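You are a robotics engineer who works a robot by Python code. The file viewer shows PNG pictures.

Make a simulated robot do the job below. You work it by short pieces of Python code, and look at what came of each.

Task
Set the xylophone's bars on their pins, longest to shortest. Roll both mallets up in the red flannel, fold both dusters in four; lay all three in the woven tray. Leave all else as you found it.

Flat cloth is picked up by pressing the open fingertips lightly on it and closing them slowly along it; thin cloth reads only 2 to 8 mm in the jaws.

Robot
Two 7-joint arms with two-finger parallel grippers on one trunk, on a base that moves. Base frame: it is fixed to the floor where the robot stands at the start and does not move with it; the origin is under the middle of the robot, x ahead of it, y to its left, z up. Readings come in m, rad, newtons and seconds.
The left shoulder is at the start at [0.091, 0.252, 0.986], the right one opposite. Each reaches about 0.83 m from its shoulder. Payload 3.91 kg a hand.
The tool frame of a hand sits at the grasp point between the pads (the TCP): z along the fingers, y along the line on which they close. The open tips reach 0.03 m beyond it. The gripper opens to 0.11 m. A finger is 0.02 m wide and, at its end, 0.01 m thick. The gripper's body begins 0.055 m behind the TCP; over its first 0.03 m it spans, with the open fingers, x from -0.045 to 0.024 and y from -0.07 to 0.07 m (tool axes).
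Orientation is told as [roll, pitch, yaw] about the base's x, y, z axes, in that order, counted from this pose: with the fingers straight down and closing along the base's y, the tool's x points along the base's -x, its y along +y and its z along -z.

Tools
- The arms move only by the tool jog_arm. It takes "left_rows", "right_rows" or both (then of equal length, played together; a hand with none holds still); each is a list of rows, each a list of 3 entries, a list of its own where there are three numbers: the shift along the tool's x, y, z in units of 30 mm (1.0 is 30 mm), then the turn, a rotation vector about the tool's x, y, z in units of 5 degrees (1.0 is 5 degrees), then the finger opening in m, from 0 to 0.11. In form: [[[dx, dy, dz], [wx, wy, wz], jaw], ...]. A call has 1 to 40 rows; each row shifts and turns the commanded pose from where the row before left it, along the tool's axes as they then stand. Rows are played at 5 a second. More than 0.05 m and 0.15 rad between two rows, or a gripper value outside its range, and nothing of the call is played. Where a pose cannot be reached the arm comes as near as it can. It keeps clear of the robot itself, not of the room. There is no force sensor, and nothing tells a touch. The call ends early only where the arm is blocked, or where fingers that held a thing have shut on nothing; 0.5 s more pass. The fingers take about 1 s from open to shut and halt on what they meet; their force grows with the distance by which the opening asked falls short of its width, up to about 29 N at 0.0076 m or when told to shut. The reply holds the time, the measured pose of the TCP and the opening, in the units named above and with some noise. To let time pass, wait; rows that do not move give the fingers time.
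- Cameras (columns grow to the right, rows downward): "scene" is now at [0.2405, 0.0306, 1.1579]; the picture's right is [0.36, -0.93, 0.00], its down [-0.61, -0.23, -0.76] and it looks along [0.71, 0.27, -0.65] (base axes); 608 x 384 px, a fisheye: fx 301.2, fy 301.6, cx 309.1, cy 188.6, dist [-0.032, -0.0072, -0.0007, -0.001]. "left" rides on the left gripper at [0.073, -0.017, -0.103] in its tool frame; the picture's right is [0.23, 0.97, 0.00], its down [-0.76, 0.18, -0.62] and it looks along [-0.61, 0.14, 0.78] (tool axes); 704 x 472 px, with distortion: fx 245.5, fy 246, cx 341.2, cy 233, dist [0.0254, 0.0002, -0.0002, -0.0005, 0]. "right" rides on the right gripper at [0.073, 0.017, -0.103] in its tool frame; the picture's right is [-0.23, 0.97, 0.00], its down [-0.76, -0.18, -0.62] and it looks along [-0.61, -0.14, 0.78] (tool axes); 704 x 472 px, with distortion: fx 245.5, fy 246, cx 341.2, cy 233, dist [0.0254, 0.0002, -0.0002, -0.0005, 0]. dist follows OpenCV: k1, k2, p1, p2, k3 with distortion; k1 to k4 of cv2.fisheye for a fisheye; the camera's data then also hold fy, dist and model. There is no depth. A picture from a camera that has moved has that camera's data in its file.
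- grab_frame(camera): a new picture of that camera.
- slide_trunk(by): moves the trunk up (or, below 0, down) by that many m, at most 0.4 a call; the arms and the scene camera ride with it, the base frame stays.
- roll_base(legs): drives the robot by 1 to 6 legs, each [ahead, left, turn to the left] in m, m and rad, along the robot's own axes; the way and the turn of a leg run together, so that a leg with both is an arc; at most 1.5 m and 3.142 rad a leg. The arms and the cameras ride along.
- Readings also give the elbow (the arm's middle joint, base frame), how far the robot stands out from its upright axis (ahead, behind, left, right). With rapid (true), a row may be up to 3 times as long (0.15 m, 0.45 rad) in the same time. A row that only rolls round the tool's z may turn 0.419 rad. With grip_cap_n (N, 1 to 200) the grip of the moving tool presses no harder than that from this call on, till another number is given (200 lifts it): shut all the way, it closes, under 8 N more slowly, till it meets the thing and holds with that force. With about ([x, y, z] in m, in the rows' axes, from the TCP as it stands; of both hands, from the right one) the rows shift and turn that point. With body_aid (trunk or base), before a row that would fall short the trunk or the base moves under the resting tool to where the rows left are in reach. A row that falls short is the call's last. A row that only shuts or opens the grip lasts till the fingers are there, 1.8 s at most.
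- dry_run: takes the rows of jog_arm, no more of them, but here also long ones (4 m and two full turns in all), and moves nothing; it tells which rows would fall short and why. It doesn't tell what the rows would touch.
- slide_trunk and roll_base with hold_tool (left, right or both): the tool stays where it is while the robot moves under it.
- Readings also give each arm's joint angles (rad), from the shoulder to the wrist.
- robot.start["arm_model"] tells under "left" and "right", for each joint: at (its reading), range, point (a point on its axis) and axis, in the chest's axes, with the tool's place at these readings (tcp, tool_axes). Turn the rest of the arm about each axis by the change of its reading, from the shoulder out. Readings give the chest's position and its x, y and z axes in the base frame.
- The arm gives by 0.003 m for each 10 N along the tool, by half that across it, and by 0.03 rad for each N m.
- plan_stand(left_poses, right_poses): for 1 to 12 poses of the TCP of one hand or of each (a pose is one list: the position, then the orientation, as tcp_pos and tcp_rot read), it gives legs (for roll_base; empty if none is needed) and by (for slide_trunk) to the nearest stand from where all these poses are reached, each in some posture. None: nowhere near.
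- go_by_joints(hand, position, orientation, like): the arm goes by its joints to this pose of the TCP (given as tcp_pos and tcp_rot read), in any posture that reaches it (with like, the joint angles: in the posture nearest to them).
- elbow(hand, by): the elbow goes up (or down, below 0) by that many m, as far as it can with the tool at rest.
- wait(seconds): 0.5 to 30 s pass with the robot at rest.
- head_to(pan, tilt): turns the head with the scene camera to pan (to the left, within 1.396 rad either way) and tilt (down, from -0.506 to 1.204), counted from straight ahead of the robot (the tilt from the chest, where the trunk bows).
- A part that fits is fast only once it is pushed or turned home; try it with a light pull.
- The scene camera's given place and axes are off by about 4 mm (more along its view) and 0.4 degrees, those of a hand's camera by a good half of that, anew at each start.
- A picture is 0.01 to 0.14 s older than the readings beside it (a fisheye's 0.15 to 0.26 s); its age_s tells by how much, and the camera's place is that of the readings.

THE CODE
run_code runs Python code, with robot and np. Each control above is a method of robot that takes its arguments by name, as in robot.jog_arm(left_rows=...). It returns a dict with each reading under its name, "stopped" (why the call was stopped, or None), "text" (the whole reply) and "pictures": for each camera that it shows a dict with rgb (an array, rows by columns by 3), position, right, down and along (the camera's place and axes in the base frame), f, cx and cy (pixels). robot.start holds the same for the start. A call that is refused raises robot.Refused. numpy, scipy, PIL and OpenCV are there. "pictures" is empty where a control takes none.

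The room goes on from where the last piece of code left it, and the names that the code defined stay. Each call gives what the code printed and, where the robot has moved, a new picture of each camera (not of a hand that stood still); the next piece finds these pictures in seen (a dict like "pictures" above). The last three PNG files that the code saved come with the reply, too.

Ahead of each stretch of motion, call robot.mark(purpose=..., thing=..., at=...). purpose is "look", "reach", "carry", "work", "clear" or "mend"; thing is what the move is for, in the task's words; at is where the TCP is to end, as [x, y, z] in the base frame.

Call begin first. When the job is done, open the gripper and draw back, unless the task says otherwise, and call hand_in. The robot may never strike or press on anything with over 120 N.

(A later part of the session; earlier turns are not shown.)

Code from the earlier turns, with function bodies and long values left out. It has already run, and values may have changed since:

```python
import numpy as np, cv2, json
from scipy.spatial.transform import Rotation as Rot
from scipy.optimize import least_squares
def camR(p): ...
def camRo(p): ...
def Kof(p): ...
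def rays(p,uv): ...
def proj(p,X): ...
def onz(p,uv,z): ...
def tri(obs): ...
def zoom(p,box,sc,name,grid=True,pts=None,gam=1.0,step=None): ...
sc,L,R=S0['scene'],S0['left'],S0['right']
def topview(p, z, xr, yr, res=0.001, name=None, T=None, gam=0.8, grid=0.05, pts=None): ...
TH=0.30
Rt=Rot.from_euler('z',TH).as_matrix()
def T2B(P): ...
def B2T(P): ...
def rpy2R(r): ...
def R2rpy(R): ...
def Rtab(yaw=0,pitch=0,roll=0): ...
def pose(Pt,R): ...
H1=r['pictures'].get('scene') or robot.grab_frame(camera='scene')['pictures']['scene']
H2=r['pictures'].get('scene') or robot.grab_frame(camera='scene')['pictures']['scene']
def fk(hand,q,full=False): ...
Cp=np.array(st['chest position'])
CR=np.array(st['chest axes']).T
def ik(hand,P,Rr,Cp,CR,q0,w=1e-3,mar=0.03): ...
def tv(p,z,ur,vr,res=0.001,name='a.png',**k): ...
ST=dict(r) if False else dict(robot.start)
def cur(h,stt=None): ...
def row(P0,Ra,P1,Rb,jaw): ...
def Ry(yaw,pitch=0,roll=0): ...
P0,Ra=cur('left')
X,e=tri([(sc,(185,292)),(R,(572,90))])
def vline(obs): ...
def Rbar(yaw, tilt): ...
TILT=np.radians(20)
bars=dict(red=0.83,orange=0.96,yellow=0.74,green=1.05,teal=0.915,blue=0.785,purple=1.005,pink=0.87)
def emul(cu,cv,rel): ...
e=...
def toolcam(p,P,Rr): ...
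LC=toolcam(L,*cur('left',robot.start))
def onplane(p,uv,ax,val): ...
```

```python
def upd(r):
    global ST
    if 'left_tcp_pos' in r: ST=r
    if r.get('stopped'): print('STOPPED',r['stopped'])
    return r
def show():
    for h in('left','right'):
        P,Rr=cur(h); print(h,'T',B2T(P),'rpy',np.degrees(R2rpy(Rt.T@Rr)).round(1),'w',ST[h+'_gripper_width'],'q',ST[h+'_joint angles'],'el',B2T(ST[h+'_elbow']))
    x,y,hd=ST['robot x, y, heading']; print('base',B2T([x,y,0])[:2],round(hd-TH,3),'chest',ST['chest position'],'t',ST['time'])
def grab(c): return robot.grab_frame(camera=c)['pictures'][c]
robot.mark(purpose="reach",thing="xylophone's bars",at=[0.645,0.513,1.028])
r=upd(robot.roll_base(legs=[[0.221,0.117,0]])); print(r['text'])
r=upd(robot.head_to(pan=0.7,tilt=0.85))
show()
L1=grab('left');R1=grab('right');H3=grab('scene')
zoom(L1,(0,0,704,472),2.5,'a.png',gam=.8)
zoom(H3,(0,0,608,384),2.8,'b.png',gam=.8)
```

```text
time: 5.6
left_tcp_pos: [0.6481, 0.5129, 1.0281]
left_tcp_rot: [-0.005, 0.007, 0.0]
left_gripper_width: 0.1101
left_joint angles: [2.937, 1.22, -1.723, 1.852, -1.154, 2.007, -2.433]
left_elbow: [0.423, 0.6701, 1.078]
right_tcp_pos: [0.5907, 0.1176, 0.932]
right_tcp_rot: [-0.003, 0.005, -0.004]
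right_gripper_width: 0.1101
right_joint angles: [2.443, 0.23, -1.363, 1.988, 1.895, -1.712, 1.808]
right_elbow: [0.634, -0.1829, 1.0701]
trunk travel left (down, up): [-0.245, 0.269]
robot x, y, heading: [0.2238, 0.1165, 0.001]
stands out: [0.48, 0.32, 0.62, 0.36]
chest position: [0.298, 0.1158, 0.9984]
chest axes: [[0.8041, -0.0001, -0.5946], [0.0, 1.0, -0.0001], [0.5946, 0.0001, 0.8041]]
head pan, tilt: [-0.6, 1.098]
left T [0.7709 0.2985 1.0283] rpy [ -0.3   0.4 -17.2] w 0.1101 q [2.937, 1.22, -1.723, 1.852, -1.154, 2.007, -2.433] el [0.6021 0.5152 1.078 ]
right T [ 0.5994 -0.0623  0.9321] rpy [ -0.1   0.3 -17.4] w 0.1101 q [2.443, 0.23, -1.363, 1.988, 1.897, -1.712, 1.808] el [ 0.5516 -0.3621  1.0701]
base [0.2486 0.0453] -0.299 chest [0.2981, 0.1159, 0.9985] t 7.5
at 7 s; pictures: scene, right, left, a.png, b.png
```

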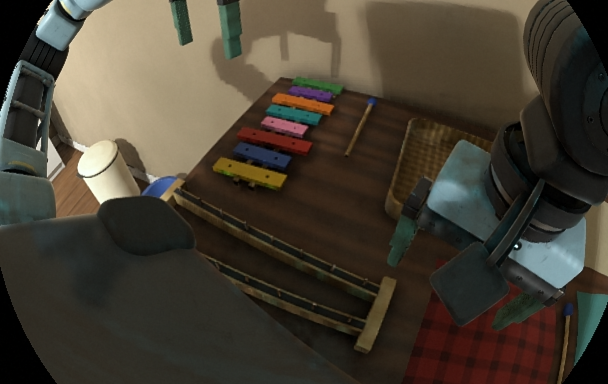

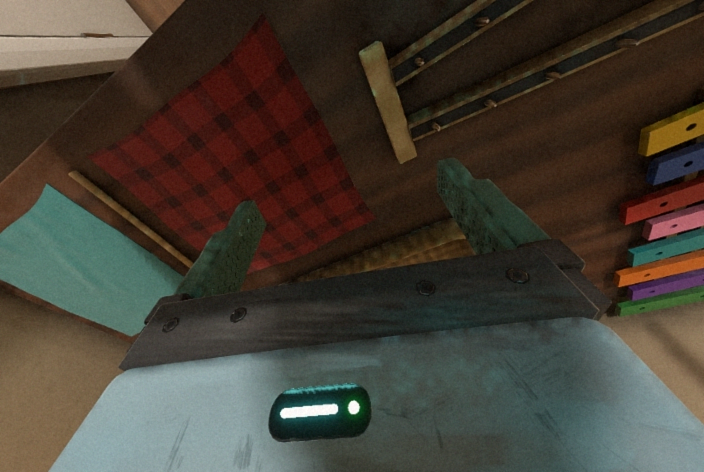

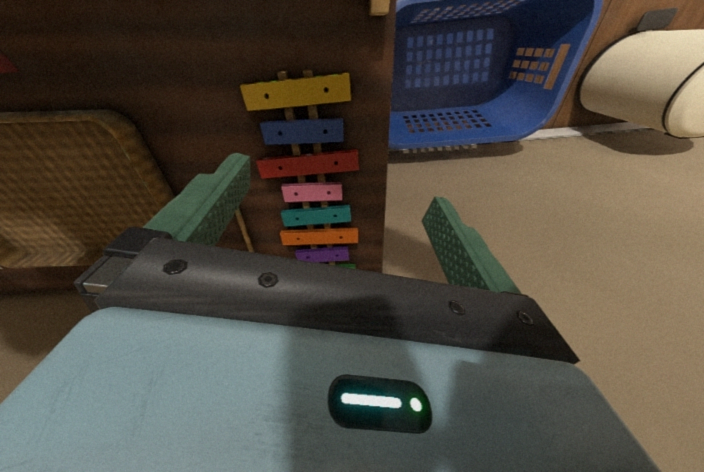

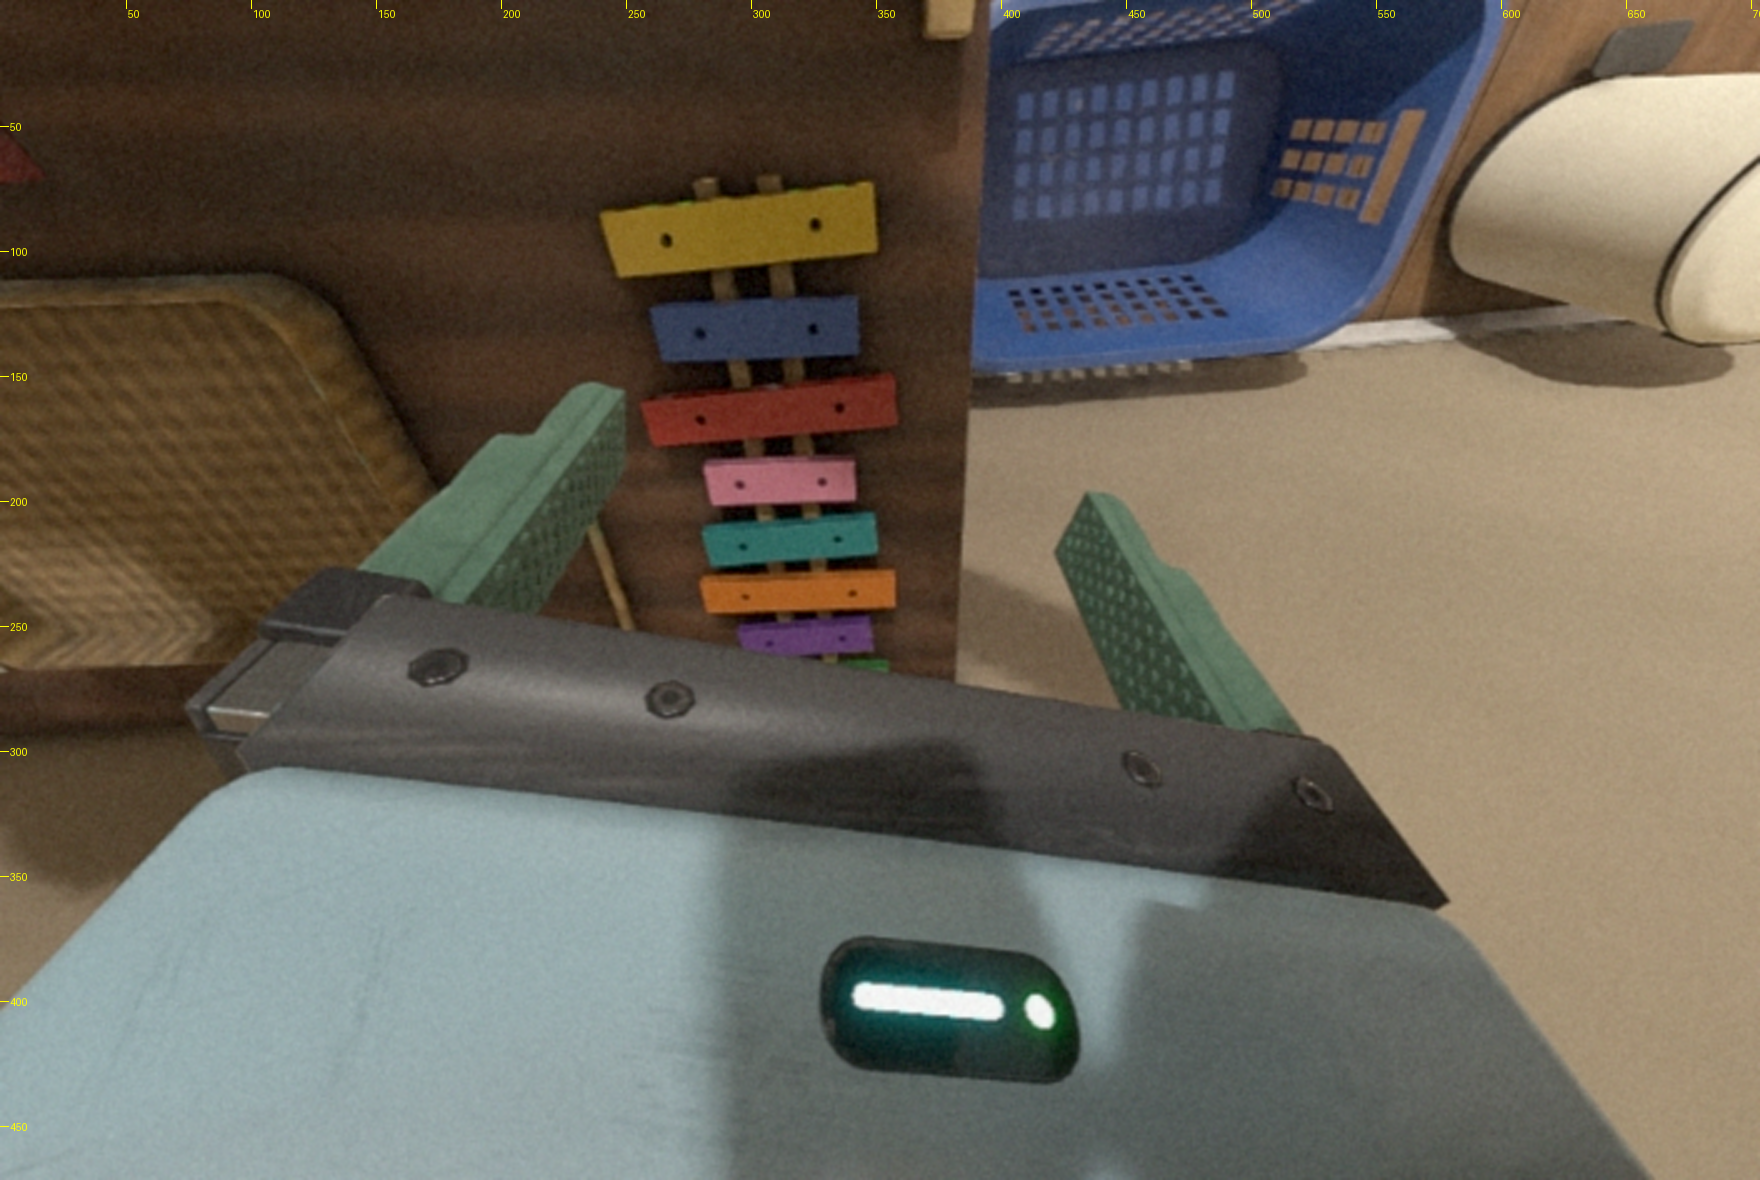

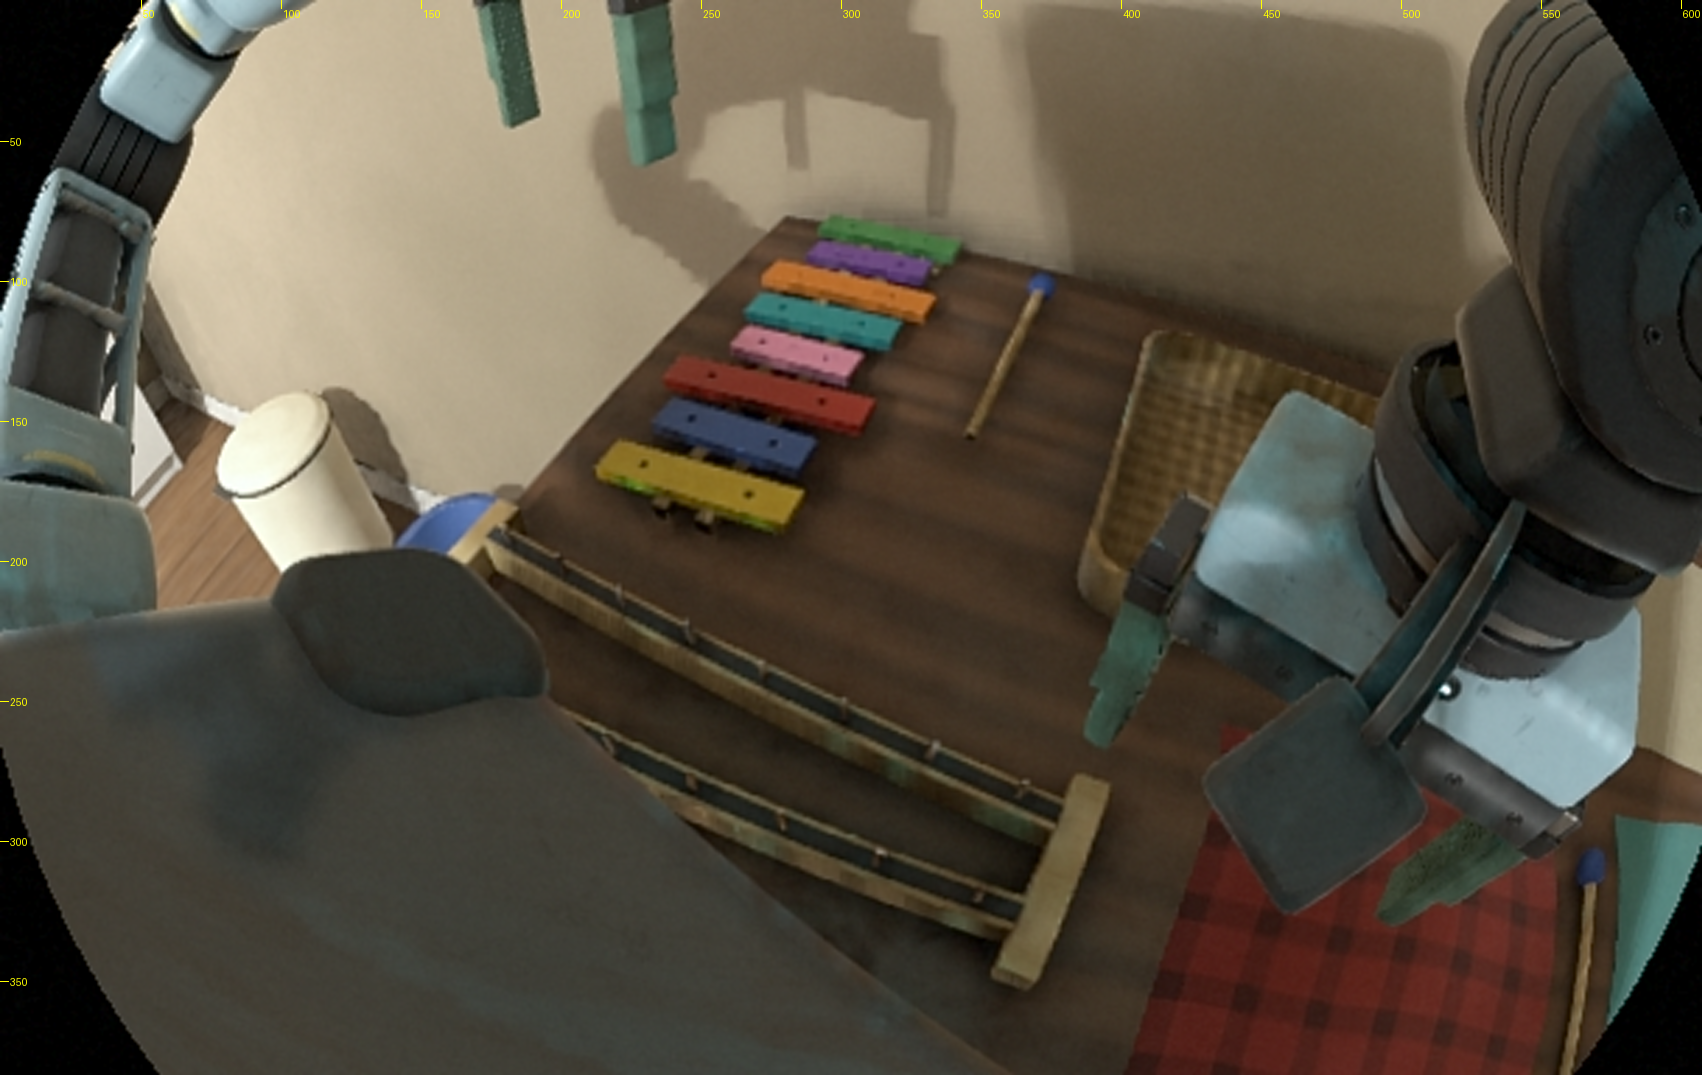

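```python
def avg(c,n=6):
    ps=[grab(c) for _ in range(n)]; p=dict(ps[-1]); p['rgb']=np.mean([q['rgb'].astype(np.float32) for q in ps],0).round().astype(np.uint8)
    for k in('position','right','down','along'): p[k]=np.mean([q[k] for q in ps],0)
    p['cam']=c; return p
L1=avg('left');R1=avg('right');H3=avg('scene')
for p,c in((L,'left'),(R,'right'),(sc,'scene'),(H1,'scene'),(H2,'scene')): p['cam']=c
def blob(p,uv,r=4,sign=1):
    g=p['rgb'].astype(np.float32).max(2); u,v=uv
    for it in range(4):
        x0,y0=int(round(u)),int(round(v)); ys,xs=np.mgrid[y0-r-1:y0+r+2,x0-r-1:x0+r+2]
        ys=ys.clip(0,g.shape[0]-1);xs=xs.clip(0,g.shape[1]-1)
        a=g[ys,xs]; d=np.hypot(xs-u,ys-v); bg=np.median(a[(d>r-1)&(d<r+1)])
        w=np.clip(sign*(bg-a),0,None)*(d<=r); w=np.clip(w-0.3*w.max(),0,None)
        u,v=(w*xs).sum()/w.sum(),(w*ys).sum()/w.sum()
    return np.array([u,v])
OBS=[]
def add(p,name,uv,sig=0.3): OBS.append((p,name,np.array(uv,float),sig))
# a = hole at the left (larger v), b = hole at the right
g=dict(yellow=((325.3,89),(265.5,95.5)),blue=((324.4,130.8),(279,132.5)),red=((335,162.5),(279.3,167)),pink=((328,192),(295,193)),teal=((334,215),(296,217.8)),orange=((340,236.8),(297.3,238)),purple=((336,254.8),(307,256.3)))
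for n,(a,b) in g.items(): add(L1,n+'a',blob(L1,a,3 if n in('purple','orange','teal') else 4)); add(L1,n+'b',blob(L1,b,3 if n in('purple','orange','teal') else 4))
g=dict(yellow=((229.3,165.5),(267,176)),blue=((246.5,149),(275.7,157.8)),red=((253.5,133.5),(293,143)),pink=((272,121.5),(294.5,127.3)),teal=((279.5,109.5),(307.5,115.3)))
for n,(a,b) in g.items(): add(H3,n+'a',blob(H3,a,2)); add(H3,n+'b',blob(H3,b,2))
for n,a in dict(yellowa=(365.3,244.5),yellowb=(326.3,247.3),bluea=(362.3,262.7),blueb=(330,263.5)).items(): add(L,n,blob(L,a,3))
for n,a in dict(yellowa=(178.7,155),yellowb=(207.2,154.5),bluea=(188.2,144),blueb=(210.8,144.3),reda=(191.2,134.8),redb=(220.7,133.5)).items(): add(sc,n,blob(sc,a,2),0.4)
zoom(R1,(590,80,704,330),5,'a.png',gam=.7)
zoom(R,(590,230,704,380),7,'b.png',gam=.7)
zoom(H3,(200,65,400,200),8,'c.png',gam=.7,pts=[o[2] for o in OBS if o[0] is H3])
print(ST['time'])
```

```text
7.5
at 7 s; pictures: a.png, b.png, c.png
```

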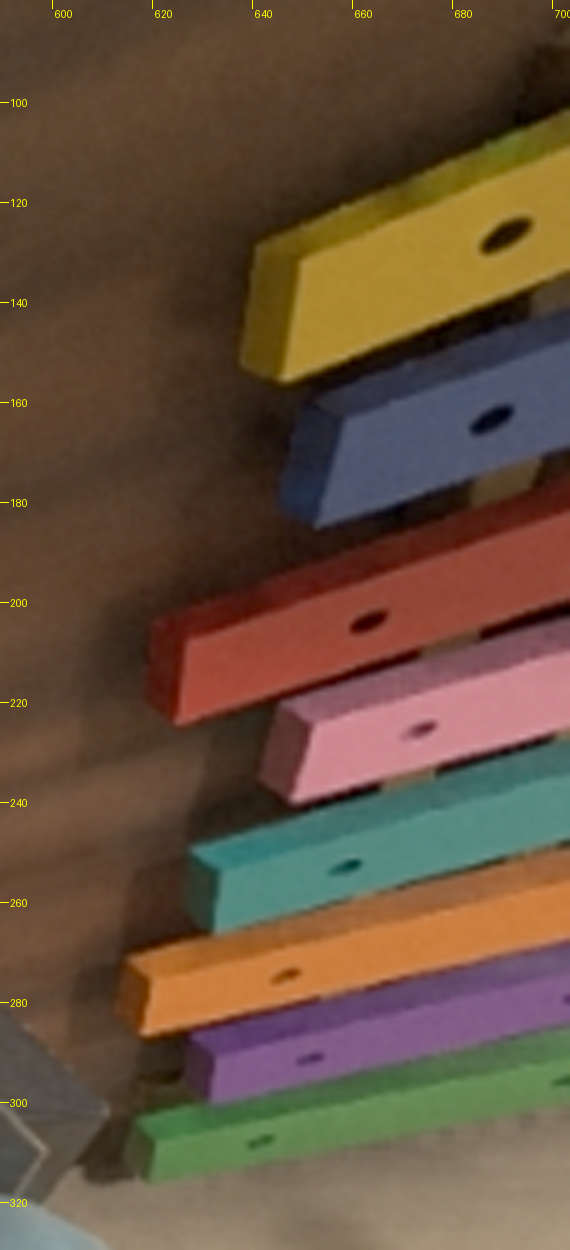

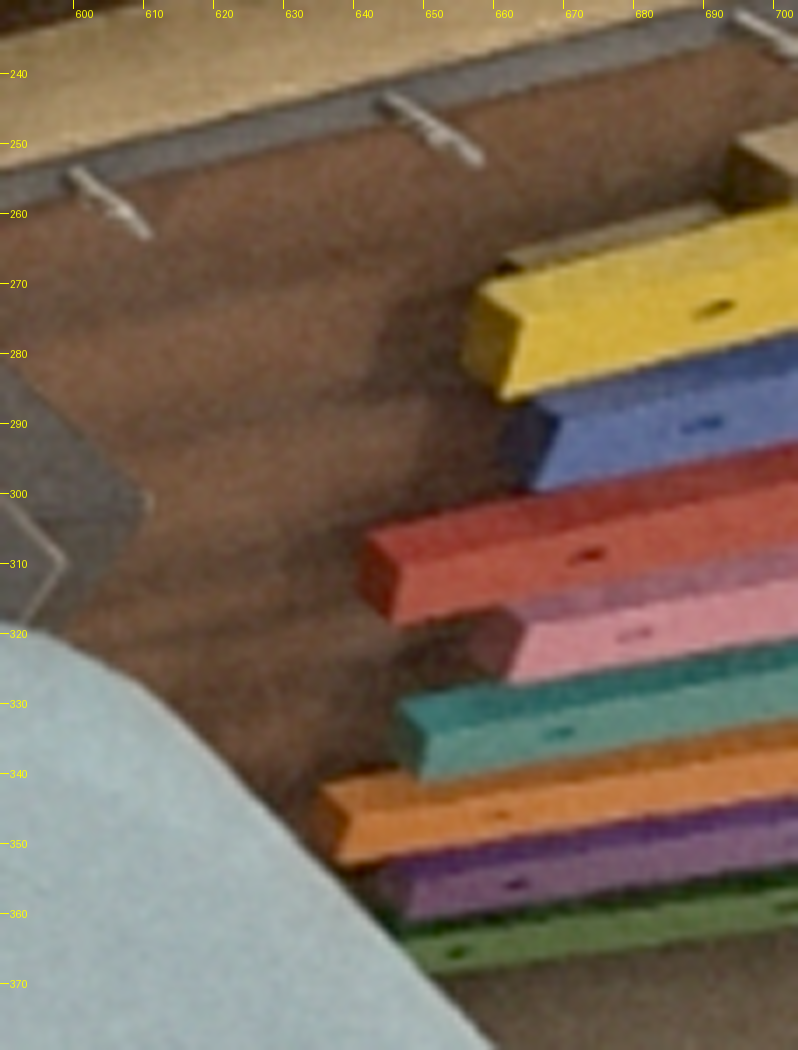

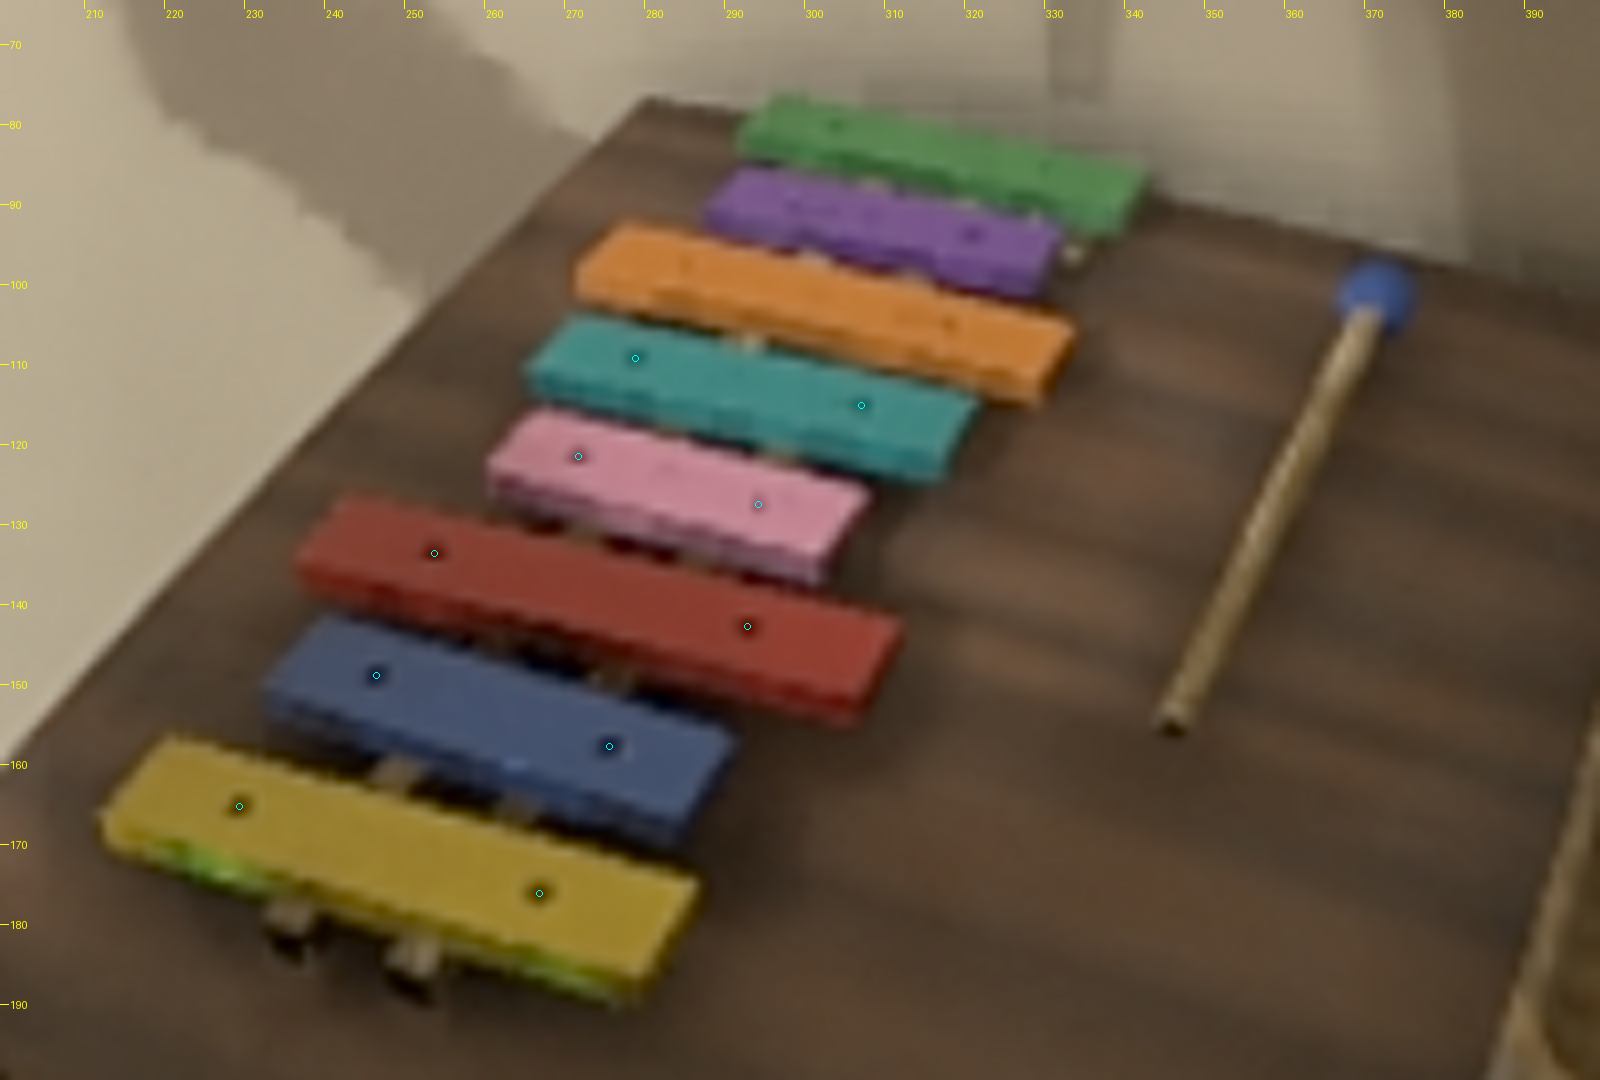

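```python
for n,a in dict(yellowb=(690.5,126.5),blueb=(687.7,163.3),redb=(663,203.6),pinkb=(673.6,225.2),tealb=(658.6,252.7),orangeb=(646.8,274.4),purpleb=(651.5,291.2),greenb=(641.5,307.6)).items(): add(R1,n,a,0.5)
for n,a in dict(yellowb=(691.5,273.4),blueb=(690,290),redb=(673.5,308.7),pinkb=(680,320),tealb=(669.5,334.3),orangeb=(661,346),purpleb=(663.3,355.8),greenb=(655,365.4)).items(): add(R,n,a,0.6)
for n,a in dict(greena=(304,80),greenb=(330.5,85),purplea=(298.6,90),purpleb=(321,93.7),orangea=(285.2,97.5),orangeb=(318,105)).items(): add(H3,n,a,0.5)
MOUNT={c:np.zeros(6) for c in('left','right','scene')}
def corr(p,m=None,dv=None):
    if m is None: m=MOUNT[p['cam']]
    q=dict(p); Rc=camRo(p); pos=p['position']+Rc@m[:3]; Rn=Rc@Rot.from_rotvec(m[3:]).as_matrix()
    if dv is not None: pos=pos+dv[:3]; Rn=Rot.from_rotvec(dv[3:]).as_matrix()@Rn
    q['position']=pos;q['right'],q['down'],q['along']=Rn.T; return q
def BA(obs,same_z=(),vs=(0.0015,0.003),verbose=True,keep=True,fixed={}):
    views=[];
    for o in obs:
        if not any(o[0] is v for v in views): views.append(o[0])
    vi=lambda p:[i for i,v in enumerate(views) if v is p][0]
    names=sorted({o[1] for o in obs}); X0=[]
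    for n in names:
        oo=[(corr(o[0]),o[2]) for o in obs if o[1]==n]
        X0.append(tri(oo)[0] if len(oo)>1 else onz(oo[0][0],oo[0][1],0.81)[0])
    cams=['left','right','scene']; nv=len(views)
    per=[[(names.index(o[1]),o[2],o[3]) for o in obs if o[0] is v] for v in views]
    per=[(np.array([a[0] for a in pp]),np.array([a[1] for a in pp]),np.array([a[2] for a in pp])) for pp in per]
    grp=[[names.index(n) for n in g if n in names] for g in same_z]
    def f(x,det=False):
        M=x[:18].reshape(3,6);D=x[18:18+6*nv].reshape(nv,6);X=x[18+6*nv:].reshape(-1,3);res=[];dd=[]
        for i,v in enumerate(views):
            ix,uv,sg=per[i]; e=proj(corr(v,M[cams.index(v['cam'])],D[i]),X[ix])-uv; res.append((e/sg[:,None]).ravel()); dd.append(np.sqrt((e**2).mean()))
            k=v.get('vs',1.0)*(2.5 if v['cam']=='right' else 1)
            res+= [D[i,:3]/vs[0]/k,D[i,3:]/vs[1]/k]
        for j,k in enumerate((0.6,0.6,1)): res+=[M[j,:3]/(0.004*k),M[j,3:]/(0.007*k)]
        for g in grp:
            if g: res.append((X[g,2]-X[g,2].mean())/0.0003)
        return dd if det else np.concatenate(res)
    x0=np.r_[np.concatenate([MOUNT[c] for c in cams]),np.zeros(6*nv),np.ravel(X0)]
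    so=least_squares(f,x0,x_scale=1e-3,loss='soft_l1',f_scale=2); x=so.x
    if keep:
        for j,c in enumerate(cams): MOUNT[c]=x[6*j:6*j+6]
    D=x[18:18+6*nv].reshape(nv,6)
    for i,v in enumerate(views): v['dv']=D[i]
    if verbose:
        for j,c in enumerate(cams): print(c,x[6*j:6*j+3]*1000,np.degrees(x[6*j+3:6*j+6]))
        for i,v in enumerate(views): print('  ',v['cam'],(D[i,:3]*1000).round(1),np.degrees(D[i,3:]).round(2),round(f(x,True)[i],2))
    return dict(zip(names,x[18+6*nv:].reshape(-1,3)))
BN=['red','orange','yellow','green','teal','blue','purple','pink']
HOLES=[n+s for n in BN for s in 'ab']
PT=BA(OBS,[HOLES])
for n in BN:
    a,b=B2T(PT[n+'a']),B2T(PT[n+'b']); print(n,(a+b)/2,round(np.linalg.norm(a-b),4),round(np.degrees(np.arctan2(-(a-b)[0],(a-b)[1])),2))
def cc(p): return corr(p,None,p.get('dv'))
zb=np.mean([PT[n][2] for n in HOLES])
_=tv(cc(L1),zb,(0.68,1.1),(0.05,0.4),0.0004,'a.png',grid=0.02)
```

```text
left [0.7194 1.5874 0.7634] [-0.0935  0.1144  0.0301]
right [ 0.1447 -0.4888 -0.4367] [-0.0446  0.1501 -0.1002]
scene [ 1.084   4.3755 -1.8554] [-0.4907  0.3423  0.4417]
   left [-0.   0.2 -0.4] [0.   0.01 0.07] 0.1
   scene [-0.5 -0.5  0.1] [-0.03  0.04 -0.05] 0.22
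   left [0.6 0.2 0.5] [ 0.06 -0.05 -0.04] 0.32
   scene [ 0.2 -0.1 -0.2] [-0.    0.02 -0.04] 0.22
   right [-1.7  0.7 -0. ] [ 0.05 -0.08  0.29] 0.14
   right [0.2 0.  0.1] [ 0.08 -0.09  0.27] 0.24
red [0.8355 0.2467 0.7967] 0.0798 1.42
orange [0.9687 0.2469 0.7967] 0.0757 -1.3
yellow [0.7459 0.2472 0.7967] 0.0716 1.53
green [1.0588 0.2463 0.7967] 0.0672 -1.39
teal [0.9242 0.2467 0.7967] 0.0627 1.26
blue [0.7907 0.247  0.7968] 0.0589 -1.34
purple [1.0131 0.2464 0.7967] 0.0547 1.63
pink [0.8796 0.247  0.7967] 0.0503 -1.77
at 7 s; pictures: a.png
```

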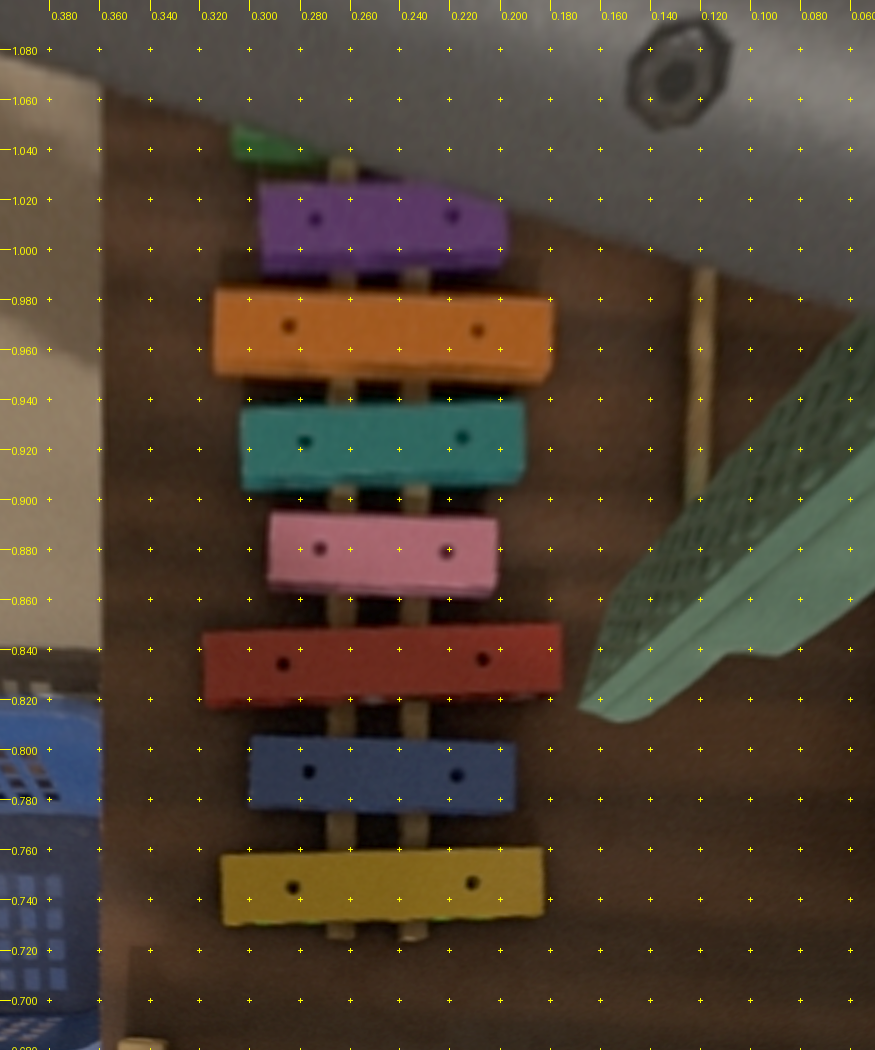

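```python
zoom(R1,(350,0,704,175),5,'a.png',gam=.6)
zoom(H3,(165,170,405,360),7,'b.png',gam=.6)
zoom(L1,(380,100,704,180),5,'c.png',gam=.7)
```

```text
at 7 s; pictures: a.png, b.png, c.png
```

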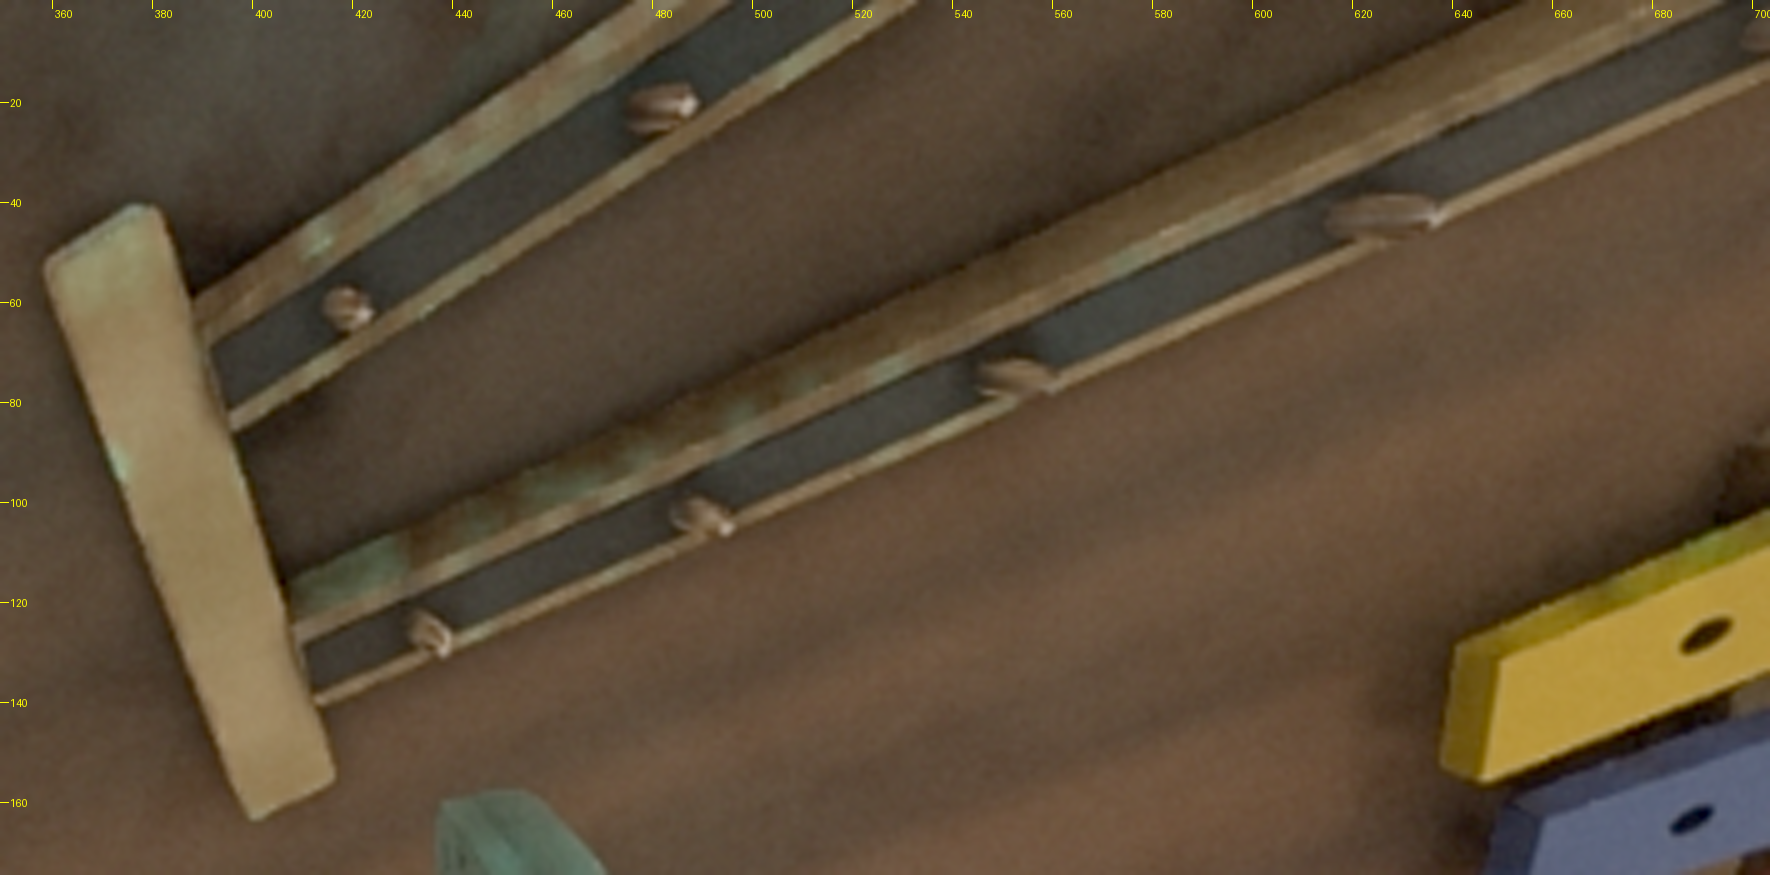

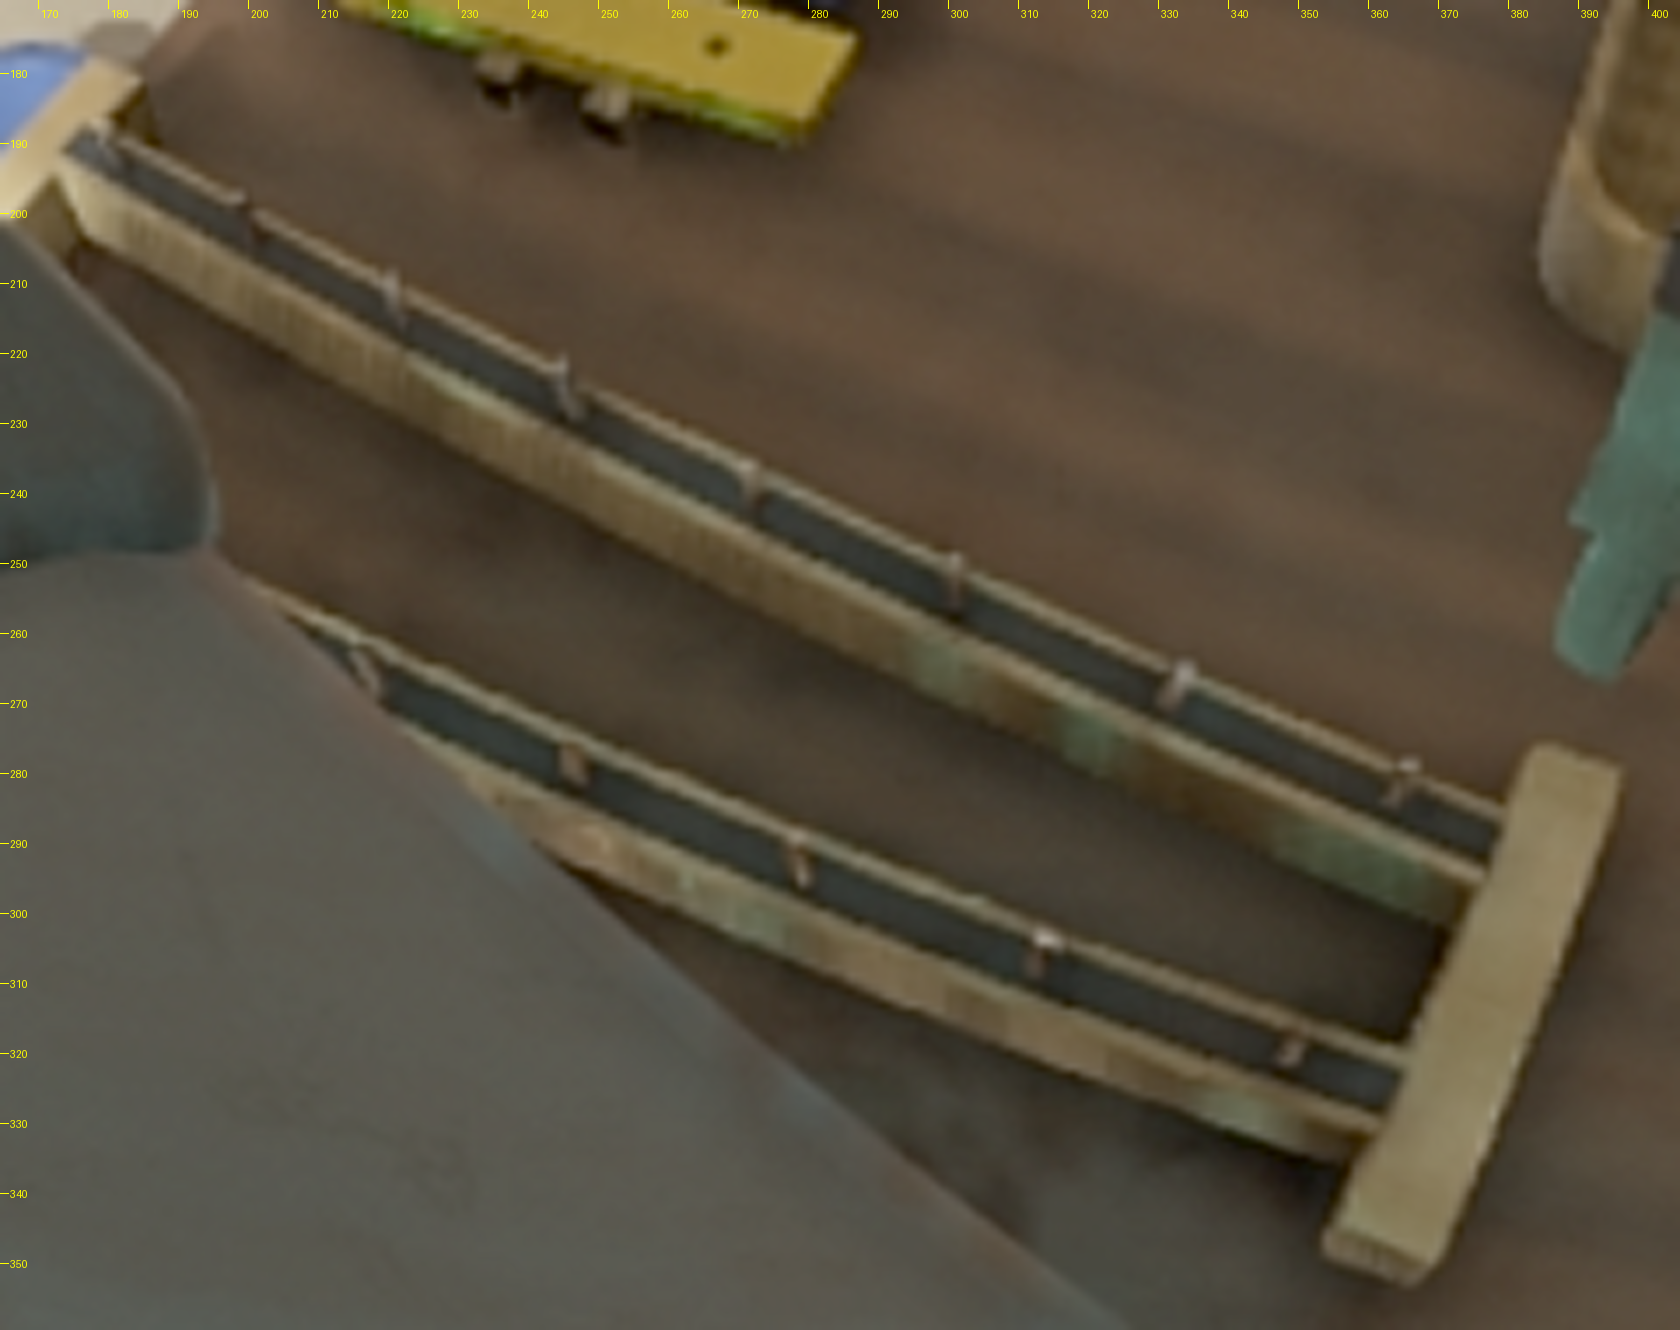

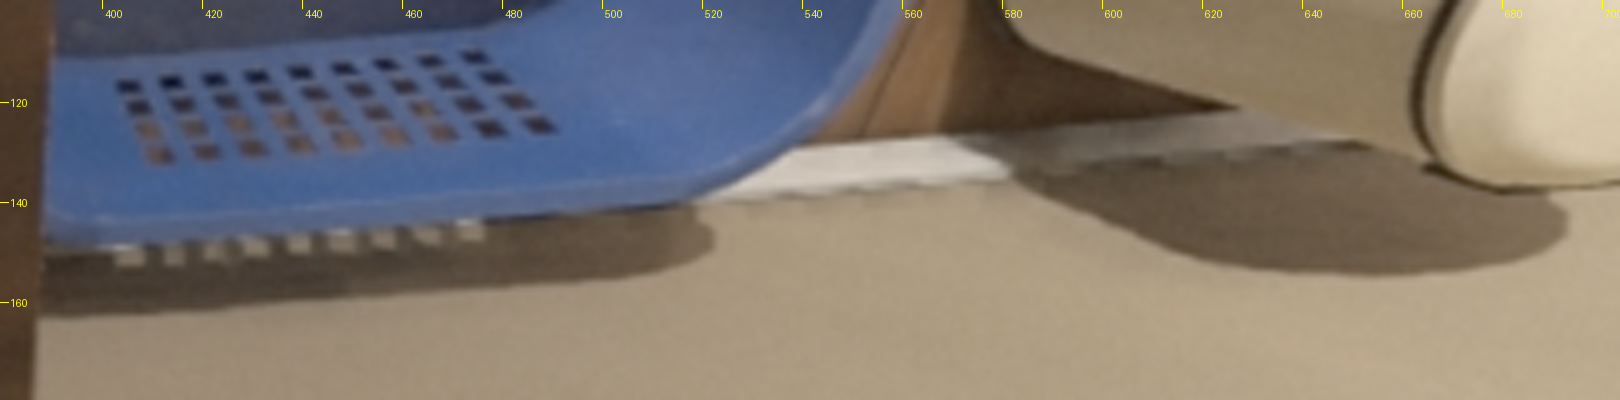

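```python
zoom(H1,(255,10,470,150),8,'a.png',gam=.8)
zoom(R,(540,170,704,280),9,'b.png',gam=.8)
zoom(L,(135,120,435,225),6,'c.png',gam=.7)
```

```text
at 7 s; pictures: a.png, b.png, c.png
```

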